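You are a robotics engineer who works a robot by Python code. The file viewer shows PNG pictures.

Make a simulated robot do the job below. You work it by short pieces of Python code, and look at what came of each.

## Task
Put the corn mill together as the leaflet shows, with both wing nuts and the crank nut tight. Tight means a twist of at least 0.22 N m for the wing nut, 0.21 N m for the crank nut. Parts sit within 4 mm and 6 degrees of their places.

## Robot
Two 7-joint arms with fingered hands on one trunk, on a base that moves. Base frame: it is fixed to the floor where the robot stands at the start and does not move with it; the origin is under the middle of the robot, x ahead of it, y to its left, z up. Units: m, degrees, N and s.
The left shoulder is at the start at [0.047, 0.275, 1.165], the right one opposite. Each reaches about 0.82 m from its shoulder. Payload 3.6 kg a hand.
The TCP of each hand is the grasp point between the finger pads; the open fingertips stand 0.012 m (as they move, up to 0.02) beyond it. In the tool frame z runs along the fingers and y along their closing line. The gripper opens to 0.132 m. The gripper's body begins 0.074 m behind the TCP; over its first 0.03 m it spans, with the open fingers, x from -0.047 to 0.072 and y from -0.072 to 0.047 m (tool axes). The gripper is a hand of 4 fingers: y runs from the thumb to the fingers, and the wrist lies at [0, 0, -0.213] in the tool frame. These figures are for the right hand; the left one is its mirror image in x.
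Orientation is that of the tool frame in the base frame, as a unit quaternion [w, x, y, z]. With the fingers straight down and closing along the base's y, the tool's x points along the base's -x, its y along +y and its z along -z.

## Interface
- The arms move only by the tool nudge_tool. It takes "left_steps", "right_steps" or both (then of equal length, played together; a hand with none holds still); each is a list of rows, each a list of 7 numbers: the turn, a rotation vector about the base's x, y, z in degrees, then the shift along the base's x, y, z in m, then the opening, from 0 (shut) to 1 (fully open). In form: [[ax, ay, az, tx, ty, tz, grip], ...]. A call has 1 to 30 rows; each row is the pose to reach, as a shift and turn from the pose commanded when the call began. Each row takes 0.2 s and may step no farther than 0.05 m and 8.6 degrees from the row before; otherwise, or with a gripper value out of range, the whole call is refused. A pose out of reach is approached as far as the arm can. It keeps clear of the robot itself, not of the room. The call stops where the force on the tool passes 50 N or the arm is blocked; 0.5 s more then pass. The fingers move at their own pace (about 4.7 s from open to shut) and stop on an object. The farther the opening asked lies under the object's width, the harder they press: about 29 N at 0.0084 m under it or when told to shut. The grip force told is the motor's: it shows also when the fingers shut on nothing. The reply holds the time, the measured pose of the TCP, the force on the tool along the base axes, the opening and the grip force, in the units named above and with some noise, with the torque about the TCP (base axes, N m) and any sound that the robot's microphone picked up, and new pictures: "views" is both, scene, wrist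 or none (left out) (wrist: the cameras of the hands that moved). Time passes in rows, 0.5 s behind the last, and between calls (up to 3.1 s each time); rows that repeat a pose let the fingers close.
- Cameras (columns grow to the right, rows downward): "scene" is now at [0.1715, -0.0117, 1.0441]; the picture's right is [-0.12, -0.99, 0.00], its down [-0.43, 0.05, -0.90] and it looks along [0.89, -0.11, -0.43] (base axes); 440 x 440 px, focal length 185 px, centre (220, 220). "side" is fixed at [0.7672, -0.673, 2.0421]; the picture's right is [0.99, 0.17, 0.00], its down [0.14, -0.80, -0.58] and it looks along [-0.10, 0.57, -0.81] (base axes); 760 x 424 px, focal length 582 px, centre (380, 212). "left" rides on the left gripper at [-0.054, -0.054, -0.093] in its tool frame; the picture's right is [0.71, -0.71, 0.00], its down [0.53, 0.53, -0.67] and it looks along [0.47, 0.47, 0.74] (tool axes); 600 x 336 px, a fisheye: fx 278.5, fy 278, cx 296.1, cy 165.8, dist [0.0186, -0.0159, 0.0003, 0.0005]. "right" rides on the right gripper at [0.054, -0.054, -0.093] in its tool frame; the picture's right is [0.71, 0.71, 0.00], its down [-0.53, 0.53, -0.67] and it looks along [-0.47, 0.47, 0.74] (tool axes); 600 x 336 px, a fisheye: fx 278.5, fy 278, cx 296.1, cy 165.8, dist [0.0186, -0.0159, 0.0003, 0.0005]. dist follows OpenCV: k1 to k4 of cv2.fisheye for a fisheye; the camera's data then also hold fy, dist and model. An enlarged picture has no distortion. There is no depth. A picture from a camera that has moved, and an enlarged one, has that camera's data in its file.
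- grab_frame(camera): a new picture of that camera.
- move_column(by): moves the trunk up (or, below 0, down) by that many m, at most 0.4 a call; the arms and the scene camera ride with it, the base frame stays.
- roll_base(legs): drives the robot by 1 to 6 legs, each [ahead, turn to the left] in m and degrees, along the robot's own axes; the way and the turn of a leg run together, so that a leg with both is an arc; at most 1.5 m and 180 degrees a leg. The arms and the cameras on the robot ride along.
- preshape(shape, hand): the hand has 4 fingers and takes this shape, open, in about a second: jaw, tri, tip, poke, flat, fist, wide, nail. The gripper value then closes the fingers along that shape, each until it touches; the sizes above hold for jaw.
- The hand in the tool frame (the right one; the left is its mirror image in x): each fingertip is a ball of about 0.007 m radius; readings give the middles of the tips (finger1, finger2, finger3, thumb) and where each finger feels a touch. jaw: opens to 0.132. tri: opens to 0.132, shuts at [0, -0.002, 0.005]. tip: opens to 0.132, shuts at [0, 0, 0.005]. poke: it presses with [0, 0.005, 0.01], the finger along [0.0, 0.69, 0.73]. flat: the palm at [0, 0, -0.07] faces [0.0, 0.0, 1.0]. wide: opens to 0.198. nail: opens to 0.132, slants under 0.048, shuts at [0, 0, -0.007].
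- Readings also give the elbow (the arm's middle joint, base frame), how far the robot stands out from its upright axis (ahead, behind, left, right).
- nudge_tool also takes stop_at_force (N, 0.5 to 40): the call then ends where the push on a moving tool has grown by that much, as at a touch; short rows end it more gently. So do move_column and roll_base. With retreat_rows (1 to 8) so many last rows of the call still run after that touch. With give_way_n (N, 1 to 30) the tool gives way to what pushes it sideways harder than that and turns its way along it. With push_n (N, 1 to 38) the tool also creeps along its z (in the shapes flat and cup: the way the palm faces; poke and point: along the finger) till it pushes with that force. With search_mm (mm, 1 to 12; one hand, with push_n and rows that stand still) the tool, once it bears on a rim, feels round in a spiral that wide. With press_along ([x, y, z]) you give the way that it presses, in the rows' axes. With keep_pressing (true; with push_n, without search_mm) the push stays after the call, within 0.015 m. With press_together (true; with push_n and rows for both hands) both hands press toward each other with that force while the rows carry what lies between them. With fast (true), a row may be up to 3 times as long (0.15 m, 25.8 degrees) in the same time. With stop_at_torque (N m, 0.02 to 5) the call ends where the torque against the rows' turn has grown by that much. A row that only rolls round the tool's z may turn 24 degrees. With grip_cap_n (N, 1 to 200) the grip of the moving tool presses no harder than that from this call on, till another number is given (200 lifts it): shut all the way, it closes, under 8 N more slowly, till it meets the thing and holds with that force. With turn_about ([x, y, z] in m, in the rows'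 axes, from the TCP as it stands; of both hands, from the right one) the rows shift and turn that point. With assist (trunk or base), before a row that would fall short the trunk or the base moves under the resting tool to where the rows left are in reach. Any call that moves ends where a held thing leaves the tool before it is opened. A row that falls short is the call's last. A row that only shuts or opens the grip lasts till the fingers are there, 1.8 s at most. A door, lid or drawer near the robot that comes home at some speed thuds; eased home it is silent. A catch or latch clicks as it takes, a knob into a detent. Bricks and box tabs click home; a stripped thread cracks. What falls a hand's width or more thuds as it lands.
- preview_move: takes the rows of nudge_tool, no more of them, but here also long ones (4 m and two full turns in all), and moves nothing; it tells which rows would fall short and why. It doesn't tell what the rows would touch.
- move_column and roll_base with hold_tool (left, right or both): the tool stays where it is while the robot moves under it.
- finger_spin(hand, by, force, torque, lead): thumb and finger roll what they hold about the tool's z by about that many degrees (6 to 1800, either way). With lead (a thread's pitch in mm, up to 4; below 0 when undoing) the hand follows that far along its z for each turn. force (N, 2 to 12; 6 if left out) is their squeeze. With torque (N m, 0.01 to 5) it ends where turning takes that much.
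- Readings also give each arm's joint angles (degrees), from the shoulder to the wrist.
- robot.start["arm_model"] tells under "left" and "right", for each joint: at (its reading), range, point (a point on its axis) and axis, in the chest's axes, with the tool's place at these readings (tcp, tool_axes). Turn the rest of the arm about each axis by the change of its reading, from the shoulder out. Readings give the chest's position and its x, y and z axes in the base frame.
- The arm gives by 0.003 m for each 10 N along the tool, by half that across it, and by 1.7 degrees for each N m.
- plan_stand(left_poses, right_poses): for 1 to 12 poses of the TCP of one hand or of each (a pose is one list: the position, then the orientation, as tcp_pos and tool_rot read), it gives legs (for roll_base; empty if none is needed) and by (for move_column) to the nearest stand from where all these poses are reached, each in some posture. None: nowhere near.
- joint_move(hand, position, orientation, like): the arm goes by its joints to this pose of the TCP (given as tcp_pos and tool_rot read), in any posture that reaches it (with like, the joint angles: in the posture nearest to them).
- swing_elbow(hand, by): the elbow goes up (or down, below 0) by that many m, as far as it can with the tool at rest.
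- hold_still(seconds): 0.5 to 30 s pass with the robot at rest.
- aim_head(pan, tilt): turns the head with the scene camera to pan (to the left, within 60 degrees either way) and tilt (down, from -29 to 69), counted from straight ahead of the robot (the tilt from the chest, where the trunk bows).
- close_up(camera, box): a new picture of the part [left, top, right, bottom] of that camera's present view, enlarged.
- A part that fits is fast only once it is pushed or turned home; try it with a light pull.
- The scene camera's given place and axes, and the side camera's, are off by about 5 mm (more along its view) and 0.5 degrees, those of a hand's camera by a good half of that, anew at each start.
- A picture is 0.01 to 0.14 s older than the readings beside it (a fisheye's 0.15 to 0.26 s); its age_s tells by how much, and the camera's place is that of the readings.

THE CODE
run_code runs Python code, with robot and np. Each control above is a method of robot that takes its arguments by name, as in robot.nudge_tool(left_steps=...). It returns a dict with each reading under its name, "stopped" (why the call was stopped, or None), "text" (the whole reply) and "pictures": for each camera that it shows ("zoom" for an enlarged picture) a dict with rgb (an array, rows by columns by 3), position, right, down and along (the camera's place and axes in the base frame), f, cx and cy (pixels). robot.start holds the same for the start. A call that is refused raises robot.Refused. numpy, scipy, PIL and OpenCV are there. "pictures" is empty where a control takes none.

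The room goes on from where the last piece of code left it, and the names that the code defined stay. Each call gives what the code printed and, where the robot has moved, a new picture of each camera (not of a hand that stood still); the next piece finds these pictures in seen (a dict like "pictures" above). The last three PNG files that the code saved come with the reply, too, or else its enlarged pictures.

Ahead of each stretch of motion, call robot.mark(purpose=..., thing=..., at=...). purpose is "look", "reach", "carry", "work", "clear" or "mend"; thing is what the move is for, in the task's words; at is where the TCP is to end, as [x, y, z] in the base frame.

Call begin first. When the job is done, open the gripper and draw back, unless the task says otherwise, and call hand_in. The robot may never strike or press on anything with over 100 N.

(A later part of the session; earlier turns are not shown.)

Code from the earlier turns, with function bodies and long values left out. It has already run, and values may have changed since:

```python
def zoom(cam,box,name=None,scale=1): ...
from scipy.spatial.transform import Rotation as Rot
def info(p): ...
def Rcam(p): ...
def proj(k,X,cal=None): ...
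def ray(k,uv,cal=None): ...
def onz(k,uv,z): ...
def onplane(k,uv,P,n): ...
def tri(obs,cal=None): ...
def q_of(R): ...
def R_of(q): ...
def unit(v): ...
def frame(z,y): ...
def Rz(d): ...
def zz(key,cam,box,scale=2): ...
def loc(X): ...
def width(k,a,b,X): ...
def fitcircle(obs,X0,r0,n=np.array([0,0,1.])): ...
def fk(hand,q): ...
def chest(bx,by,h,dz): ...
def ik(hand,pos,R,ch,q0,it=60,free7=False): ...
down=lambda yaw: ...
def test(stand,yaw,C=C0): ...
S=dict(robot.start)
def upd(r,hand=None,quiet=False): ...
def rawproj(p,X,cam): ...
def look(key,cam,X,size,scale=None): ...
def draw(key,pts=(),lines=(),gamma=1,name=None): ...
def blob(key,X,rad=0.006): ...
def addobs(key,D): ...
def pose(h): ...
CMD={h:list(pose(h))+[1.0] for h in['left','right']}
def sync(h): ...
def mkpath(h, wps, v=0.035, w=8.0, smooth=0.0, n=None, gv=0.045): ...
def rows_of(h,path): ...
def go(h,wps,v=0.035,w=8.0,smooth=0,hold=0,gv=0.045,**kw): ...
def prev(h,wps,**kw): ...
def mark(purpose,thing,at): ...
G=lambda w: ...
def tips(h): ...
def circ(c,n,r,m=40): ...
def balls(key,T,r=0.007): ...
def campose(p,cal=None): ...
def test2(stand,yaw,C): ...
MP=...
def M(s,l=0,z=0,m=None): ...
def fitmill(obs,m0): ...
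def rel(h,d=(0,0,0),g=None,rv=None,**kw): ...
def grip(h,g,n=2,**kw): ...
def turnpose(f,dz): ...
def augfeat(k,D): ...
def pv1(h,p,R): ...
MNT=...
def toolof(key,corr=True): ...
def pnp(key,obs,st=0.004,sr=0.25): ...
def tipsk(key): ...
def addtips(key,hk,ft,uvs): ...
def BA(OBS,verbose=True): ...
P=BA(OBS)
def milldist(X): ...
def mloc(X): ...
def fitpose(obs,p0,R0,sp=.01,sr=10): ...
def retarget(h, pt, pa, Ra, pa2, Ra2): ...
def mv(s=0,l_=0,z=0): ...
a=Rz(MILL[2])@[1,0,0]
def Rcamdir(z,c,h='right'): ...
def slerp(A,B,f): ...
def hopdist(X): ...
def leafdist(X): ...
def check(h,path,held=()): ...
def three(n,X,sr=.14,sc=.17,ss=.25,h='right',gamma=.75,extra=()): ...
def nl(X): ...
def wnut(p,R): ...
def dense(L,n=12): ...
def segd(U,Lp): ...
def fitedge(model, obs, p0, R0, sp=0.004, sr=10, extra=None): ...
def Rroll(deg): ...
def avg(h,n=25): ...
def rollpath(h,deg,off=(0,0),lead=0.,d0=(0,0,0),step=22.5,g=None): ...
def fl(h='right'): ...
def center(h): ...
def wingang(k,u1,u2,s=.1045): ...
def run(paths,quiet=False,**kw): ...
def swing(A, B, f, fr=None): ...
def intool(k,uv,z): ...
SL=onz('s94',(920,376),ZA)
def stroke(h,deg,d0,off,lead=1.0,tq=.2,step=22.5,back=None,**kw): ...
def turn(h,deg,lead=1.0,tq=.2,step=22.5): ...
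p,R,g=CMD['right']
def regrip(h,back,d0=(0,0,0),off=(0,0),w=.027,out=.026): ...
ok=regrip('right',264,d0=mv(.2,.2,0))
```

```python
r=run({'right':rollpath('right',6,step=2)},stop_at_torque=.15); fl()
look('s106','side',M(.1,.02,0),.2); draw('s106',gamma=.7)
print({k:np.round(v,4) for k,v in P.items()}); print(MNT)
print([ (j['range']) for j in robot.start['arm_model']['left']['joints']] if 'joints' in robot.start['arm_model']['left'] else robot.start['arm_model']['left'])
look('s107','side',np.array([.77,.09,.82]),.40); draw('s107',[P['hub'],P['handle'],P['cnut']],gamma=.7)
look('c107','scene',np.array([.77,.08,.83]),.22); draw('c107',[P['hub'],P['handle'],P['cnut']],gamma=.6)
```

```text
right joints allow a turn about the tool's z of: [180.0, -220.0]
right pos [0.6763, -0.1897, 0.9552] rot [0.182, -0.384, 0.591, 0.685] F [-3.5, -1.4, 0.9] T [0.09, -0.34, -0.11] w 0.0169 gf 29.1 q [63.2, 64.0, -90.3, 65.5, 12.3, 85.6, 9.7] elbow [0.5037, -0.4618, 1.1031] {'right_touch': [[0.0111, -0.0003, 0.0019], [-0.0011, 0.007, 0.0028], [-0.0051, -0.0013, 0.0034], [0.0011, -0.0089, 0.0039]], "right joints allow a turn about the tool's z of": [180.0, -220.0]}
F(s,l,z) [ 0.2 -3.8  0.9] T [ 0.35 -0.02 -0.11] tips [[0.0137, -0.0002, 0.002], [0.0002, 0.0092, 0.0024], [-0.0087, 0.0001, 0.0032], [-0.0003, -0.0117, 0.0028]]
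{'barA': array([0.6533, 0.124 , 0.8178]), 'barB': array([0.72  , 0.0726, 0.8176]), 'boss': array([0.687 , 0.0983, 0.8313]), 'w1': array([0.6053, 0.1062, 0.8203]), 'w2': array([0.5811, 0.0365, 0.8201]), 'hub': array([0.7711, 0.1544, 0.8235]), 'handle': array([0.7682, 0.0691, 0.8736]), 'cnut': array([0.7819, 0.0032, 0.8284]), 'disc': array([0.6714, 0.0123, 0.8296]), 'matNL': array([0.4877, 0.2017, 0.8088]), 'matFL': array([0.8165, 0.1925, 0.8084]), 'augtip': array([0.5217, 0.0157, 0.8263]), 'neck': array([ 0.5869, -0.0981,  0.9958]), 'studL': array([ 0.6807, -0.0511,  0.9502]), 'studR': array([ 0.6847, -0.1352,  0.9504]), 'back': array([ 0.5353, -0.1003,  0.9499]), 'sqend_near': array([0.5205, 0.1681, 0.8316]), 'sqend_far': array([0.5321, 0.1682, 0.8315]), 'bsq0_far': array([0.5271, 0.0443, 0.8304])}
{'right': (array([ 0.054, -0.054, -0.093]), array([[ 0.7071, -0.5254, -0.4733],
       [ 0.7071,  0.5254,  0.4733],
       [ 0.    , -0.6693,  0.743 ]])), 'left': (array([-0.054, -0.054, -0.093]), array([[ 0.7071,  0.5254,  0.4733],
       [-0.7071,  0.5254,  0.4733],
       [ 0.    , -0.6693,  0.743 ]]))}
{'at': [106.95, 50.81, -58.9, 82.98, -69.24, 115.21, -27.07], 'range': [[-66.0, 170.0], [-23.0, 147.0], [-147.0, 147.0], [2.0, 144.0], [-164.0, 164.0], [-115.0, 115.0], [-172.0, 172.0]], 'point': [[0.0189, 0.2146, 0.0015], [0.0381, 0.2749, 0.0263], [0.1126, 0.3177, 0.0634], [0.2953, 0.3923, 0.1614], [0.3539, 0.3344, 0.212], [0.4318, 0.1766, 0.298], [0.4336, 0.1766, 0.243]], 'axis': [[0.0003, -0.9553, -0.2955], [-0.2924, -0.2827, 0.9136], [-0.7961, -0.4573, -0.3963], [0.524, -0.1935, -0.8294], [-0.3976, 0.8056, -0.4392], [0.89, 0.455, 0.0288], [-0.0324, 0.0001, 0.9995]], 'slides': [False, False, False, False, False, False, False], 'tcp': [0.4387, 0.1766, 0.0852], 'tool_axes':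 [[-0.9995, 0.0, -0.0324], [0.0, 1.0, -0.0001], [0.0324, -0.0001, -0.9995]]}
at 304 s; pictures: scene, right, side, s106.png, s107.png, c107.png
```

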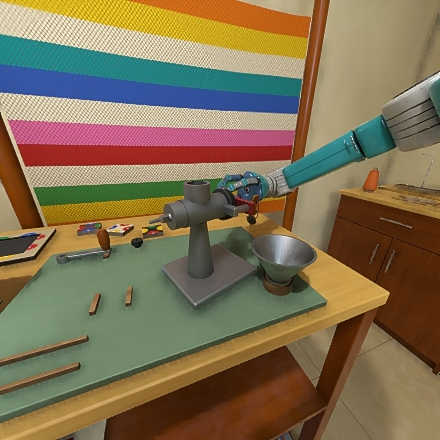

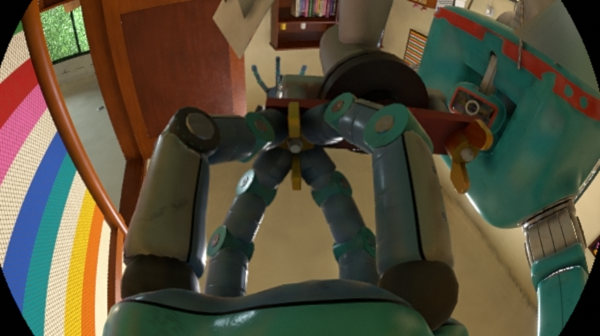

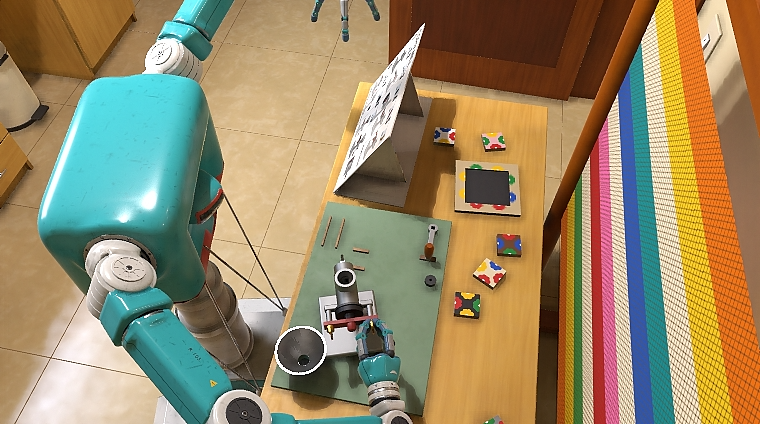

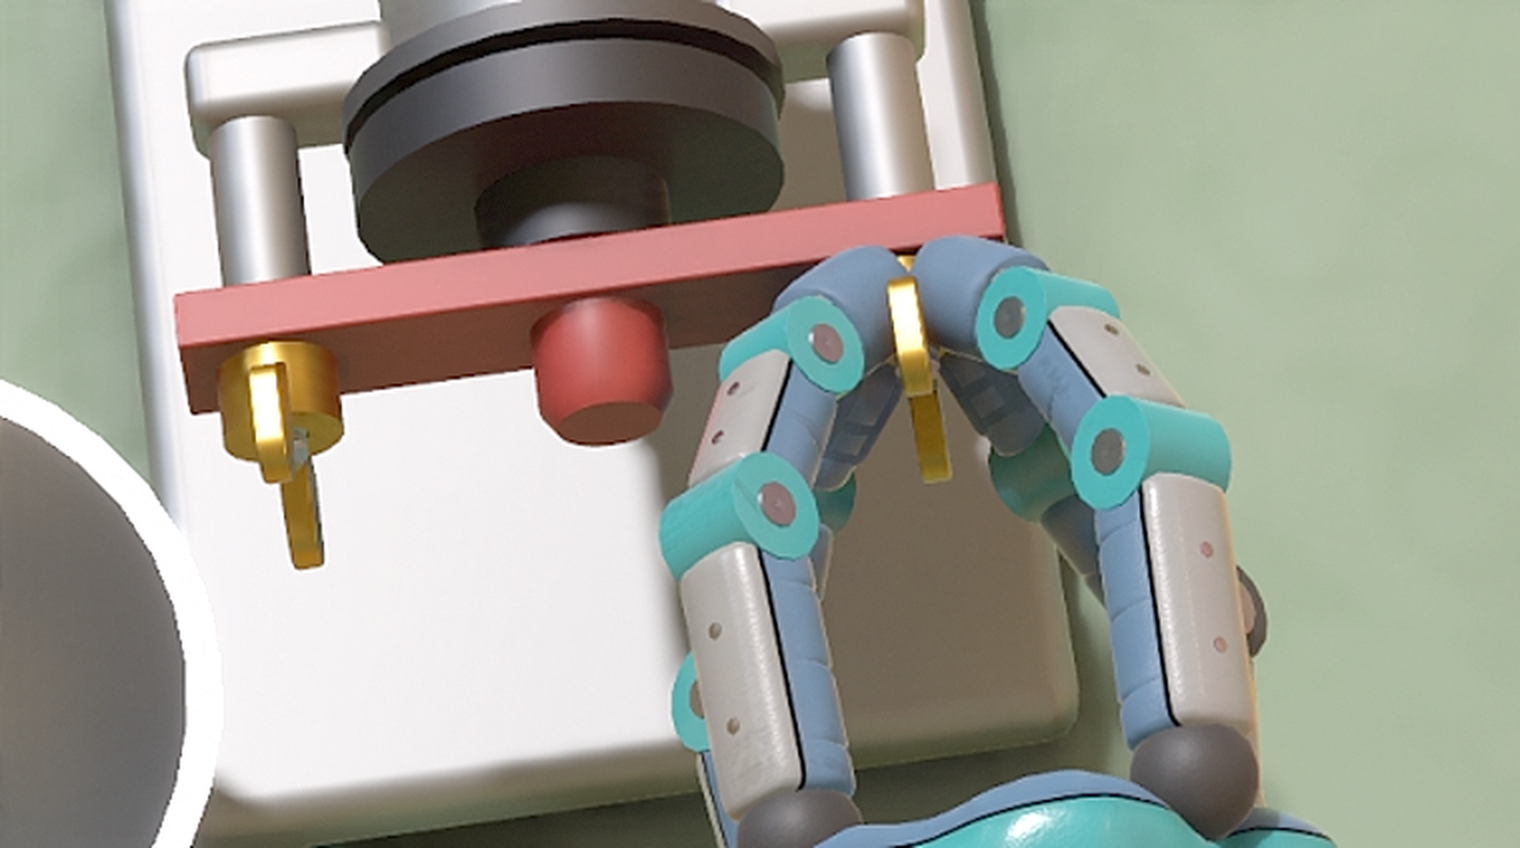

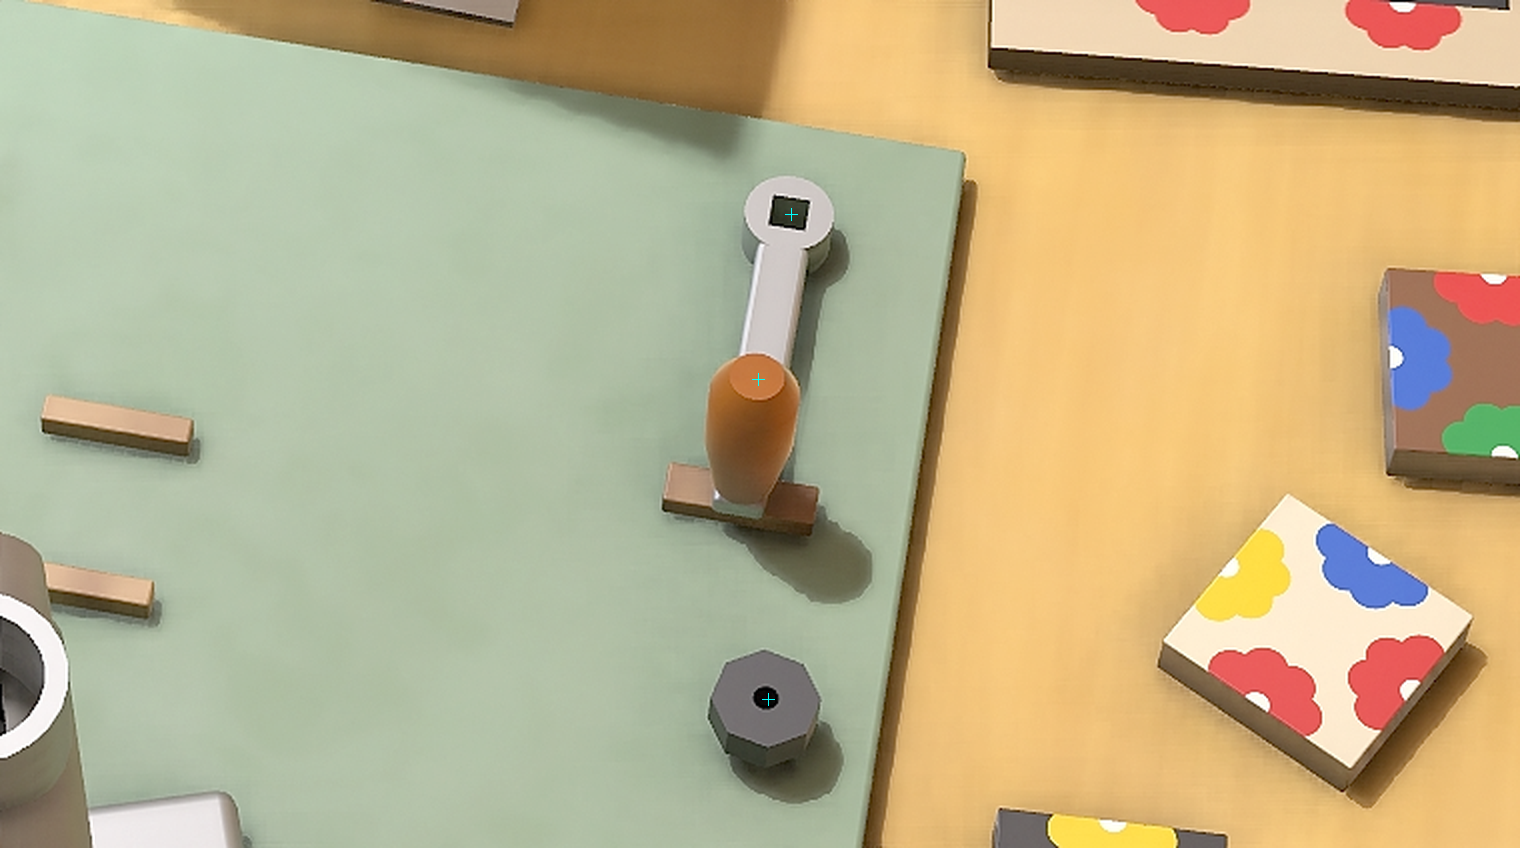

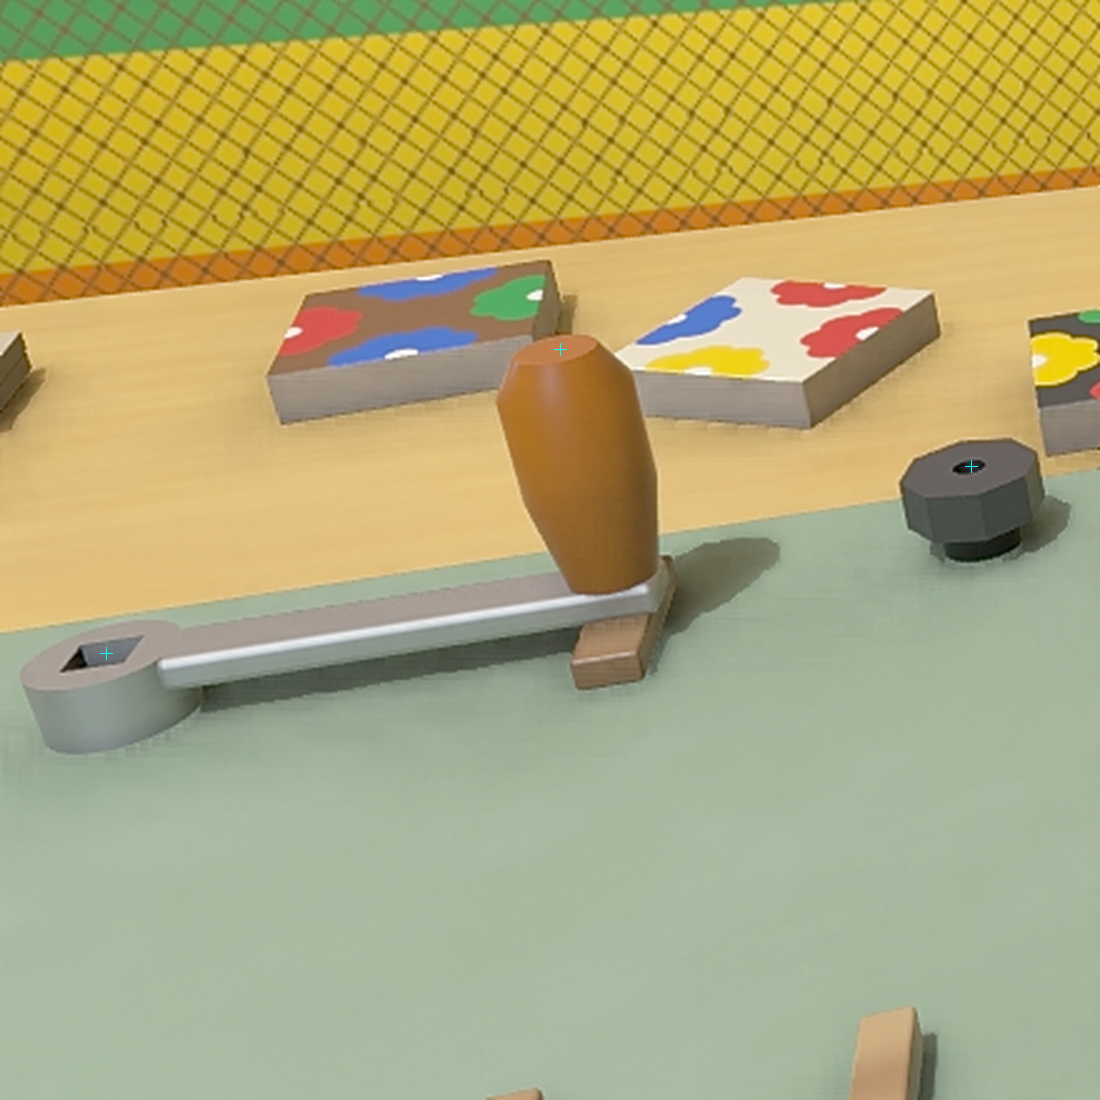

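```python
P['hub']=tri({'s107':(789,213),'c107':(103,653)})[0]; P['handle']=tri({'s107':(757,377),'c107':(556,351)})[0]; P['cnut']=tri({'s107':(766,698),'c107':(969,467)})[0]
print(P['hub'],P['handle'],P['cnut'])
def simpath(h,start,wps,**kw):
    save=CMD[h]; CMD[h]=list(start)
    try: return mkpath(h,wps,**kw)
    finally: CMD[h]=save
def check2(h,path,ch,q,held=(),show=True):
    out={}; emax=0
    def note(n,X,r,i):
        for o,f in(('mill',milldist),('hop',hopdist),('leaf',leafdist),('mat',lambda X: X[2]-.809 if X[0]>.42 else 1)):
            d=f(X)-r
            if d<out.get((n,o),(1,))[0]: out[(n,o)]=(round(float(d),3),i)
    Q=[]
    for i,(p,R,_) in enumerate(path):
        q,e,pts=ik(h,p,R,ch,q); Q.append(q); emax=max(emax,e)
        for c,r_ in held: note('held',p+R@np.array(c),r_,i)
        note('hand',p-R[:,2]*.045,.05,i); note('hand',p-R[:,2]*.09,.05,i); note('cam',p+R@MNT[h][0],.022,i); note('wrist',pts[5],.06,i)
        for f in np.linspace(0,1,9): note('arm',pts[3]+(pts[5]-pts[3])*f,.065 if f==0 else .045,i); note('arm',pts[1]+(pts[3]-pts[1])*f,.05,i)
    Q=np.array(Q)
    if show: print(len(path),'rows err',round(emax,4),{k:v for k,v in out.items() if v[0]<.05},'\n   q end',np.round(q),'min',np.round(Q.min(0)),'max',np.round(Q.max(0)),'elbow',np.round(pts[3],2))
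    return q
hub=P['hub']; cn=P['cnut']
dirh=lambda d: np.array([np.cos(np.radians(d)),np.sin(np.radians(d)),0])
b=np.array(S['robot x, y, heading'])
for hd_,dz in((-11,0),(-11,-.04)):
    ch=chest(b[0],b[1],hd_,dz); q0=np.array(S['left_joint angles']); t,Rc,_,_=fk('left',q0); st=(ch[0]+ch[1]@t,ch[1]@Rc,1.)
    print('stand',hd_,dz,np.round(st[0],3))
    Rp=Rcamdir([0,0,-1],dirh(88),'left'); Re=Rcamdir(a,[0,0,1],'left')
    p1=simpath('left',st,[(hub+[-.02,.02,.28],slerp(st[1],Rp,.6),None),(hub+[0,0,.1],Rp,None),(hub,Rp,None)],smooth=2); q1=check2('left',p1,ch,q0)
    for sgn in(1,-1):
        ax=np.cross(Rp[:,2],Re[:,2]); tw=np.degrees(Rot.from_matrix((Rot.from_rotvec(unit(ax)*np.pi/2).as_matrix()@Rp).T@Re).as_rotvec()[2]); tw=tw if tw*sgn>0 else tw+360*sgn
        f=lambda s_,r_: Rot.from_rotvec(unit(ax)*np.pi/2*s_).as_matrix()@Rp@Rz(tw*r_)
        p2=simpath('left',p1[-1],[(hub+[0,-.02,.1],f(0,.1),None),((.70,.03,1.05),f(.1,.4),None),((.6,0,1.08),f(.5,.8),None),(M(-.12,0,.03),f(.9,1),None),(M(-.11),Re,None),(M(-.065),Re,None)],smooth=2); print('tw',round(tw)); q2=check2('left',p2,ch,q1)
    print('cnut'); check2('left',simpath('left',p1[-1],[(cn+[0,0,.1],Rp,None),(cn,Rp,None)]),ch,q1)
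```

```text
[0.7704 0.1545 0.8241] [0.7679 0.0698 0.8736] [0.7811 0.0035 0.8287]
stand -11 0 [0.662 0.297 1.192]
21 rows err 0.0 {('hand', 'mat'): (0.01, 20), ('arm', 'leaf'): (-0.002, 20)} 
   q end [  85.   46. -100.   67.  -76.   64.   88.] min [  85.   46. -100.   67.  -76.   64.  -49.] max [109.  82. -78.  88. -67. 109.  89.] elbow [0.57 0.32 1.15]
tw 160
27 rows err 0.0001 {('hand', 'mill'): (0.007, 26), ('hand', 'mat'): (0.044, 0), ('wrist', 'leaf'): (0.022, 25), ('arm', 'leaf'): (0.021, 0)} 
   q end [  27.   47.  -50.  121. -164.    6.  -12.] min [  25.   47.  -99.   69. -164.    4.  -12.] max [104.  75. -49. 139. -70.  78.  84.] elbow [0.43 0.42 0.94]
tw -200
31 rows err 0.0213 {('hand', 'mill'): (0.007, 30), ('hand', 'mat'): (0.044, 0), ('wrist', 'leaf'): (0.022, 29), ('arm', 'leaf'): (0.021, 0)} 
   q end [ 27.  47. -50. 121.  15.  -6. 168.] min [  25.   41. -147.   69.  -74.  -15.   96.] max [148.  77. -49. 135.  49.  73. 172.] elbow [0.43 0.42 0.94]
cnut
9 rows err 0.0001 {('hand', 'mat'): (0.015, 8), ('arm', 'leaf'): (0.011, 0)} 
   q end [ 87.  19. -98.  38. -72.  72.  87.] min [  87.   19. -100.   38.  -75.   67.   87.] max [ 96.  44. -96.  66. -70.  79.  92.] elbow [0.56 0.18 1.12]
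stand -11 -0.04 [0.662 0.297 1.152]
21 rows err 0.0002 {('hand', 'mat'): (0.01, 20), ('arm', 'leaf'): (-0.008, 20)} 
   q end [  89.   49. -100.   70.  -74.   68.   89.] min [  89.   49. -100.   69.  -74.   68.  -49.] max [110.  81. -78.  87. -67. 109.  89.] elbow [0.56 0.33 1.14]
tw 160
27 rows err 0.0001 {('hand', 'mill'): (0.007, 26), ('hand', 'mat'): (0.044, 0), ('wrist', 'leaf'): (0.022, 25), ('arm', 'leaf'): (0.012, 0)} 
   q end [  31.   49.  -49.  126. -164.   11.   -7.] min [  28.   49.  -99.   71. -164.    9.   -7.] max [107.  77. -47. 140. -67.  82.  84.] elbow [0.44 0.43 0.92]
tw -200
31 rows err 0.034 {('hand', 'mill'): (0.007, 30), ('hand', 'mat'): (0.044, 0), ('wrist', 'leaf'): (0.022, 29), ('arm', 'leaf'): (0.013, 0), ('arm', 'mat'): (0.046, 30)} 
   q end [ 30.  48. -48. 126.  20. -11. 168.] min [  28.   41. -147.   71.  -73.  -18.   96.] max [153.  79. -46. 137.  56.  77. 172.] elbow [0.44 0.43 0.92]
cnut
9 rows err 0.0 {('hand', 'mat'): (0.015, 8), ('arm', 'leaf'): (0.003, 0)} 
   q end [ 91.  22. -98.  43. -71.  74.  89.] min [ 91.  22. -99.  43. -73.  70.  89.] max [ 99.  46. -95.  69. -68.  82.  92.] elbow [0.57 0.19 1.11]
at 304 s; pictures: none, as the robot has not moved
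```

```python
def swivel(h,q,ch,dz):
    t,Rc,pts,axs=fk(h,q); pos=ch[0]+ch[1]@t; R=ch[1]@Rc; z0=(ch[1]@pts[3])[2]; q=np.array(q,float)
    for _ in range(300):
        t,Rc,pts,axs=fk(h,q); z=(ch[1]@pts[3])[2]
        if (z-z0)/dz>=1: break
        J=np.vstack([np.cross(axs,t-pts).T,0.2*axs.T]); n=np.linalg.svd(J)[2][-1]
        z1=(ch[1]@fk(h,q+n*.1)[2][3])[2]; n*=np.sign((z1-z)*dz); q=ik(h,pos,R,ch,q+n*1.5)[0]
    return q
def twist(A,B,sgn):
    ax=np.cross(A[:,2],B[:,2]); ax=unit(ax)*np.arctan2(np.linalg.norm(ax),A[:,2]@B[:,2]); tw=np.degrees(Rot.from_matrix((Rot.from_rotvec(ax).as_matrix()@A).T@B).as_rotvec()[2])
    if sgn: tw=tw if tw*sgn>0 else tw+360*sgn
    return (lambda s_,r_: Rot.from_rotvec(ax*s_).as_matrix()@A@Rz(tw*r_)),tw
ch=chest(b[0],b[1],-11,0); q0=np.array(S['left_joint angles']); t,Rc,_,_=fk('left',q0); st=(ch[0]+ch[1]@t,ch[1]@Rc,1.)
q=np.array([27,47,-50,121,15,-6,0.]); q=ik('left',M(-.075),Rcamdir(a,[0,0,-1],'left'),ch,q)[0]
for dz in(-.13,-.11,-.08,-.05,.05,.1,.15,.2):
    qq=swivel('left',q,ch,dz); print(dz); check2('left',[(M(-.075),Rcamdir(a,[0,0,-1],'left'),0),(M(-.11),Rcamdir(a,[0,0,-1],'left'),0)],ch,qq)
for camh,ce in((88,[0,0,1]),(178,None),(358,None)):
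    Rp=Rcamdir([0,0,-1],dirh(camh),'left')
    p1=simpath('left',st,[(hub+[-.02,.02,.28],slerp(st[1],Rp,.6),None),(hub+[0,0,.1],Rp,None),(hub,Rp,None)],smooth=2); print('cam',camh); q1=check2('left',p1,ch,q0)
```

```text
-0.13
2 rows err 0.0002 {('hand', 'mill'): (0.017, 0), ('cam', 'mat'): (0.043, 1), ('wrist', 'leaf'): (0.014, 1), ('arm', 'leaf'): (0.029, 1)} 
   q end [ -1.   2.  -4. 124.  73. -61. -99.] min [ -1.  -1.  -7. 121.  68. -61. -99.] max [  2.   2.  -4. 124.  73. -59. -99.] elbow [0.25 0.27 0.83]
-0.11
2 rows err 0.0001 {('hand', 'mill'): (0.017, 0), ('cam', 'mat'): (0.043, 1), ('wrist', 'leaf'): (0.014, 1), ('arm', 'leaf'): (0.029, 1)} 
   q end [  2.  20. -15. 124.  78. -42. -93.] min [  2.  16. -18. 121.  72. -42. -93.] max [  6.  20. -15. 124.  78. -42. -90.] elbow [0.29 0.35 0.84]
-0.08
2 rows err 0.0002 {('hand', 'mill'): (0.017, 0), ('cam', 'mat'): (0.043, 1), ('wrist', 'leaf'): (0.014, 1), ('arm', 'leaf'): (0.029, 1)} 
   q end [  7.  35. -26. 125.  81. -26. -87.] min [  7.  29. -28. 121.  73. -27. -87.] max [ 11.  35. -26. 125.  81. -26. -83.] elbow [0.33 0.41 0.88]
-0.05
2 rows err 0.0002 {('hand', 'mill'): (0.017, 0), ('cam', 'mat'): (0.043, 1), ('wrist', 'leaf'): (0.014, 1), ('arm', 'leaf'): (0.029, 1)} 
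   q end [ 14.  47. -38. 125.  79. -11. -79.] min [ 14.  38. -38. 122.  70. -17. -79.] max [ 16.  47. -36. 125.  79. -11. -73.] elbow [0.37 0.45 0.93]
0.05
2 rows err 0.0002 {('hand', 'mill'): (0.017, 0), ('cam', 'mat'): (0.043, 1), ('wrist', 'leaf'): (0.014, 1), ('arm', 'leaf'): (0.027, 0)} 
   q end [ 29.  59. -57. 126. -76.  -8.  84.] min [ 29.  55. -66. 123. -76. -13.  77.] max [ 39.  59. -57. 126. -66.  -8.  84.] elbow [0.43 0.47 0.99]
0.1
2 rows err 0.0002 {('hand', 'mill'): (0.017, 0), ('cam', 'mat'): (0.043, 1), ('wrist', 'leaf'): (0.014, 1), ('arm', 'leaf'): (0.026, 0)} 
   q end [ 49.  65. -82. 126. -81. -25.  96.] min [ 49.  59. -83. 123. -81. -26.  90.] max [ 53.  65. -82. 126. -73. -25.  96.] elbow [0.48 0.46 1.06]
0.15
2 rows err 0.0 {('hand', 'mill'): (0.017, 0), ('cam', 'mat'): (0.043, 1), ('wrist', 'leaf'): (0.014, 1), ('arm', 'leaf'): (0.026, 0)} 
   q end [  66.   64. -102.  126.  -80.  -38.  100.] min [  66.   58. -102.  123.  -80.  -38.   97.] max [  68.   64. -101.  126.  -74.  -38.  100.] elbow [0.51 0.44 1.11]
0.2
2 rows err 0.0 {('hand', 'mill'): (0.017, 0), ('cam', 'mat'): (0.043, 1), ('wrist', 'leaf'): (0.014, 1), ('arm', 'leaf'): (0.028, 0)} 
   q end [  82.   59. -122.  126.  -78.  -52.  104.] min [  82.   54. -122.  122.  -78.  -52.  102.] max [  83.   59. -119.  126.  -73.  -51.  104.] elbow [0.54 0.4  1.16]
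cam 88
21 rows err 0.0 {('hand', 'mat'): (0.01, 20), ('arm', 'leaf'): (-0.002, 20)} 
   q end [  85.   46. -100.   67.  -76.   64.   88.] min [  85.   46. -100.   67.  -76.   64.  -49.] max [109.  82. -78.  88. -67. 109.  89.] elbow [0.57 0.32 1.15]
cam 178
19 rows err 0.0333 {('hand', 'mat'): (0.01, 18), ('arm', 'leaf'): (-0.007, 18)} 
   q end [  70.   49.  -73.   73.  -99.   77. -172.] min [  70.   49.  -77.   73.  -99.   77. -172.] max [108.  81. -62.  88. -67. 109. -65.] elbow [0.56 0.35 1.15]
cam 358
14 rows err 0.0 {('hand', 'mat'): (0.01, 13), ('arm', 'leaf'): (-0.008, 13)} 
   q end [ 81.  47. -93.  67. -82.  68.  -1.] min [ 81.  47. -93.  67. -82.  68. -51.] max [108.  80. -78.  87. -67. 107.   0.] elbow [0.56 0.33 1.14]
at 304 s; pictures: none, as the robot has not moved
```

```python
p,R,g=CMD['right']; Rpk=down(175); f,tw=twist(R,Rpk,0); print(tw)
park=np.array([.655,-.225,1.09])
path=[(p+mv(12,0,0),R,G(.027))]+simpath('right',(p+mv(12,0,0),R,G(.027)),[(p+mv(32,0,0),R,None),(p+mv(42,-12,50),f(.3,.3),None),(park,Rpk,None)],v=.03,w=8.2,smooth=2); check('right',path)
print(robot.preview_move(right_steps=rows_of('right',path))['text'])
zz('s108','side',[200,60,520,424],2); draw('s108',[],[[(.455,-.5,.8),(.455,.7,.8)]],gamma=.8)
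```

```text
-109.112487743231
19 rows {('hand', 'mill'): (0.004, 0)} q end [107.  75. -89. 102. -67.  90. -27.] J7 [-27.  10.]
every row is in reach
right fingertips at the last pose, as now bent (base frame): [[0.67, -0.227, 1.087], [0.655, -0.234, 1.086], [0.648, -0.224, 1.086], [0.657, -0.213, 1.086]]
at 304 s; pictures: scene, side, s108.png
```

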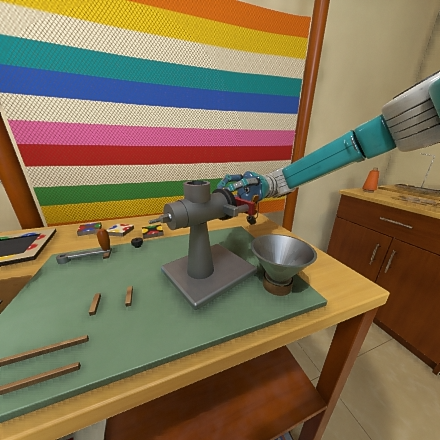

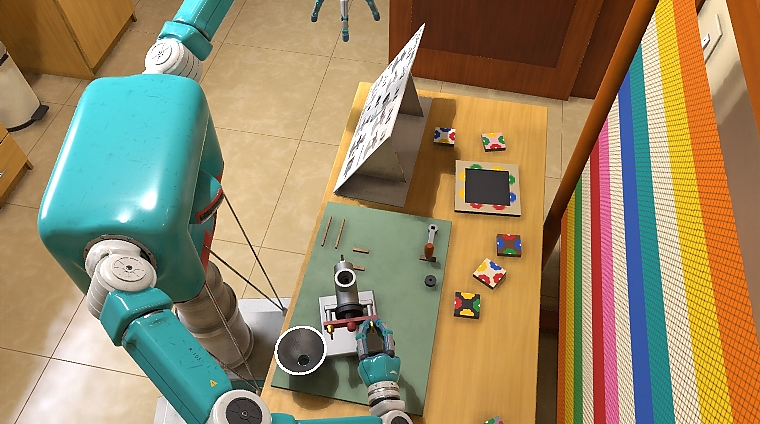

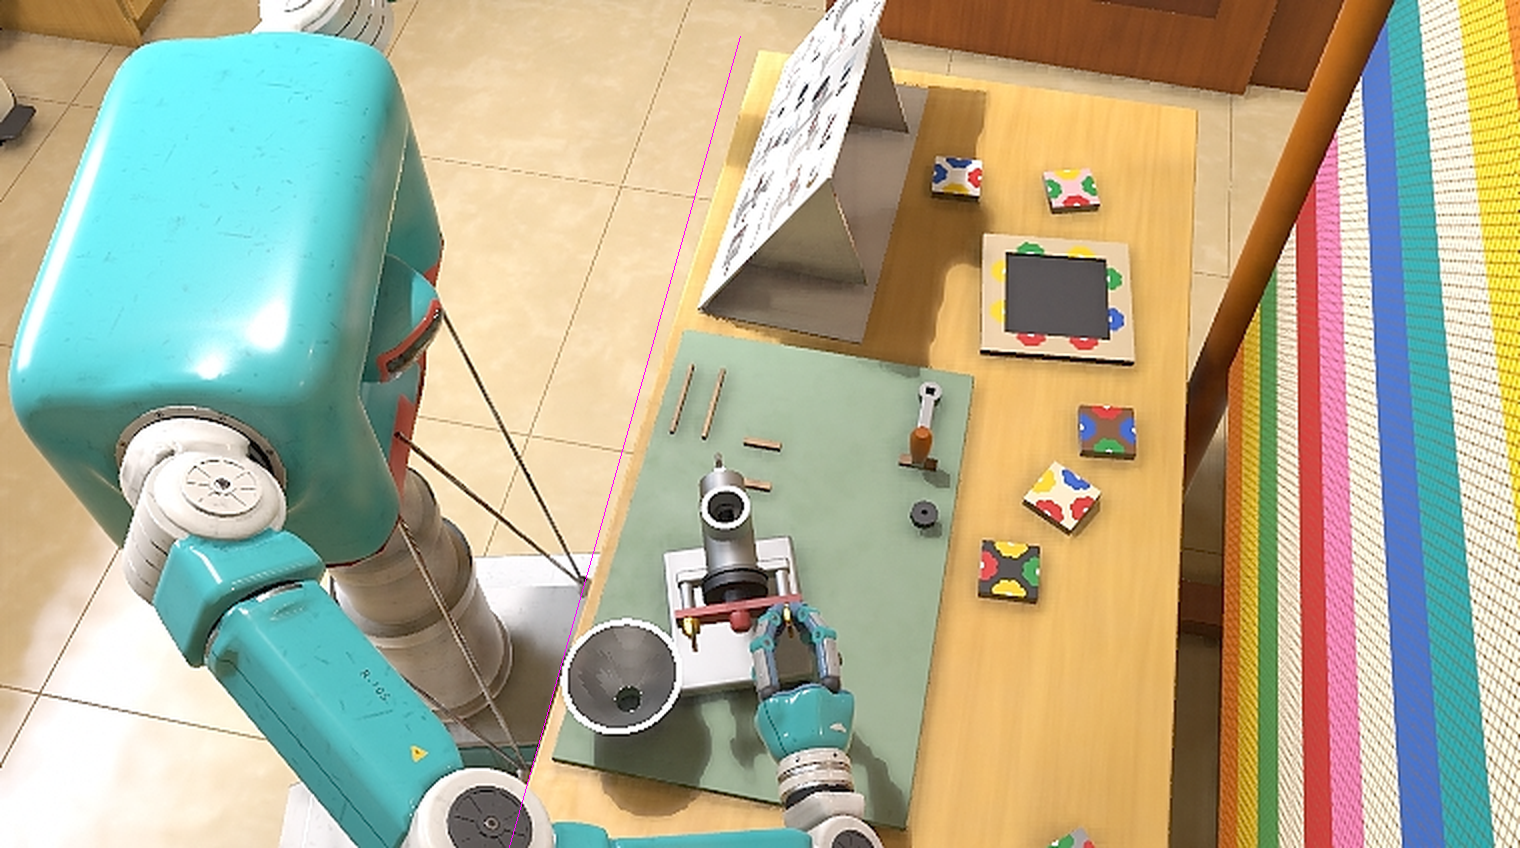

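```python
mark('clear','wing nut',park)
r=run({'right':[(p,R,G(.027))]},quiet=True)
r=run({'right':path})
mark('reach','crank',hub)
r=upd(robot.roll_base(legs=[[0,-23]])); print(r['stopped'],S['robot x, y, heading'])
for h in('left','right'): sync(h)
r=upd(robot.aim_head(pan=12,tilt=22),quiet=True)
look('s109','side',M(.02,0,0),.36); look('c109','scene',M(-.02,0,0),.2); look('c110','scene',np.array([.77,.08,.83]),.24)
for k in('s109','c109','c110'): draw(k,[M(*v) for v in MP.values()]+[P['hub'],P['handle'],P['cnut'],M(-.083)],gamma=.7)
```

```text
right joints allow a turn about the tool's z of: [200.0, -150.0]
right pos [0.6559, -0.226, 1.0901] rot [0.004, 0.999, -0.049, 0.003] F [0.0, 0.2, 0.1] T [-0.02, -0.03, 0.03] w 0.0268 gf 0.0 q [107.8, 75.4, -88.3, 101.8, -67.0, 91.0, -25.9] elbow [0.481, -0.4568, 1.2916] {"right joints allow a turn about the tool's z of": [200.0, -150.0]}
left pos [0.6582, 0.3151, 1.1921] rot [-0.001, 0.097, 0.995, -0.001] F [-0.2, 0.3, -0.8] T [0.0, -0.03, 0.04] w 0.1321 gf 0.1 q [108.9, 83.4, -76.9, 88.2, -66.5, 110.6, -57.8] elbow [0.4479, 0.4783, 1.2931] {}
right pos [0.5373, -0.3823, 1.0893] rot [0.003, 0.97, -0.245, 0.001] F [0.0, 0.2, -0.6] T [0.02, 0.0, 0.04] w 0.0268 gf 0.1 q [107.7, 75.4, -88.2, 101.7, -66.9, 91.0, -25.9] elbow [0.2869, -0.5257, 1.2908] {}
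None [0.1578, 0.0061, -11.4]
at 313 s; pictures: scene, right, left, side, s109.png, c109.png, c110.png
```

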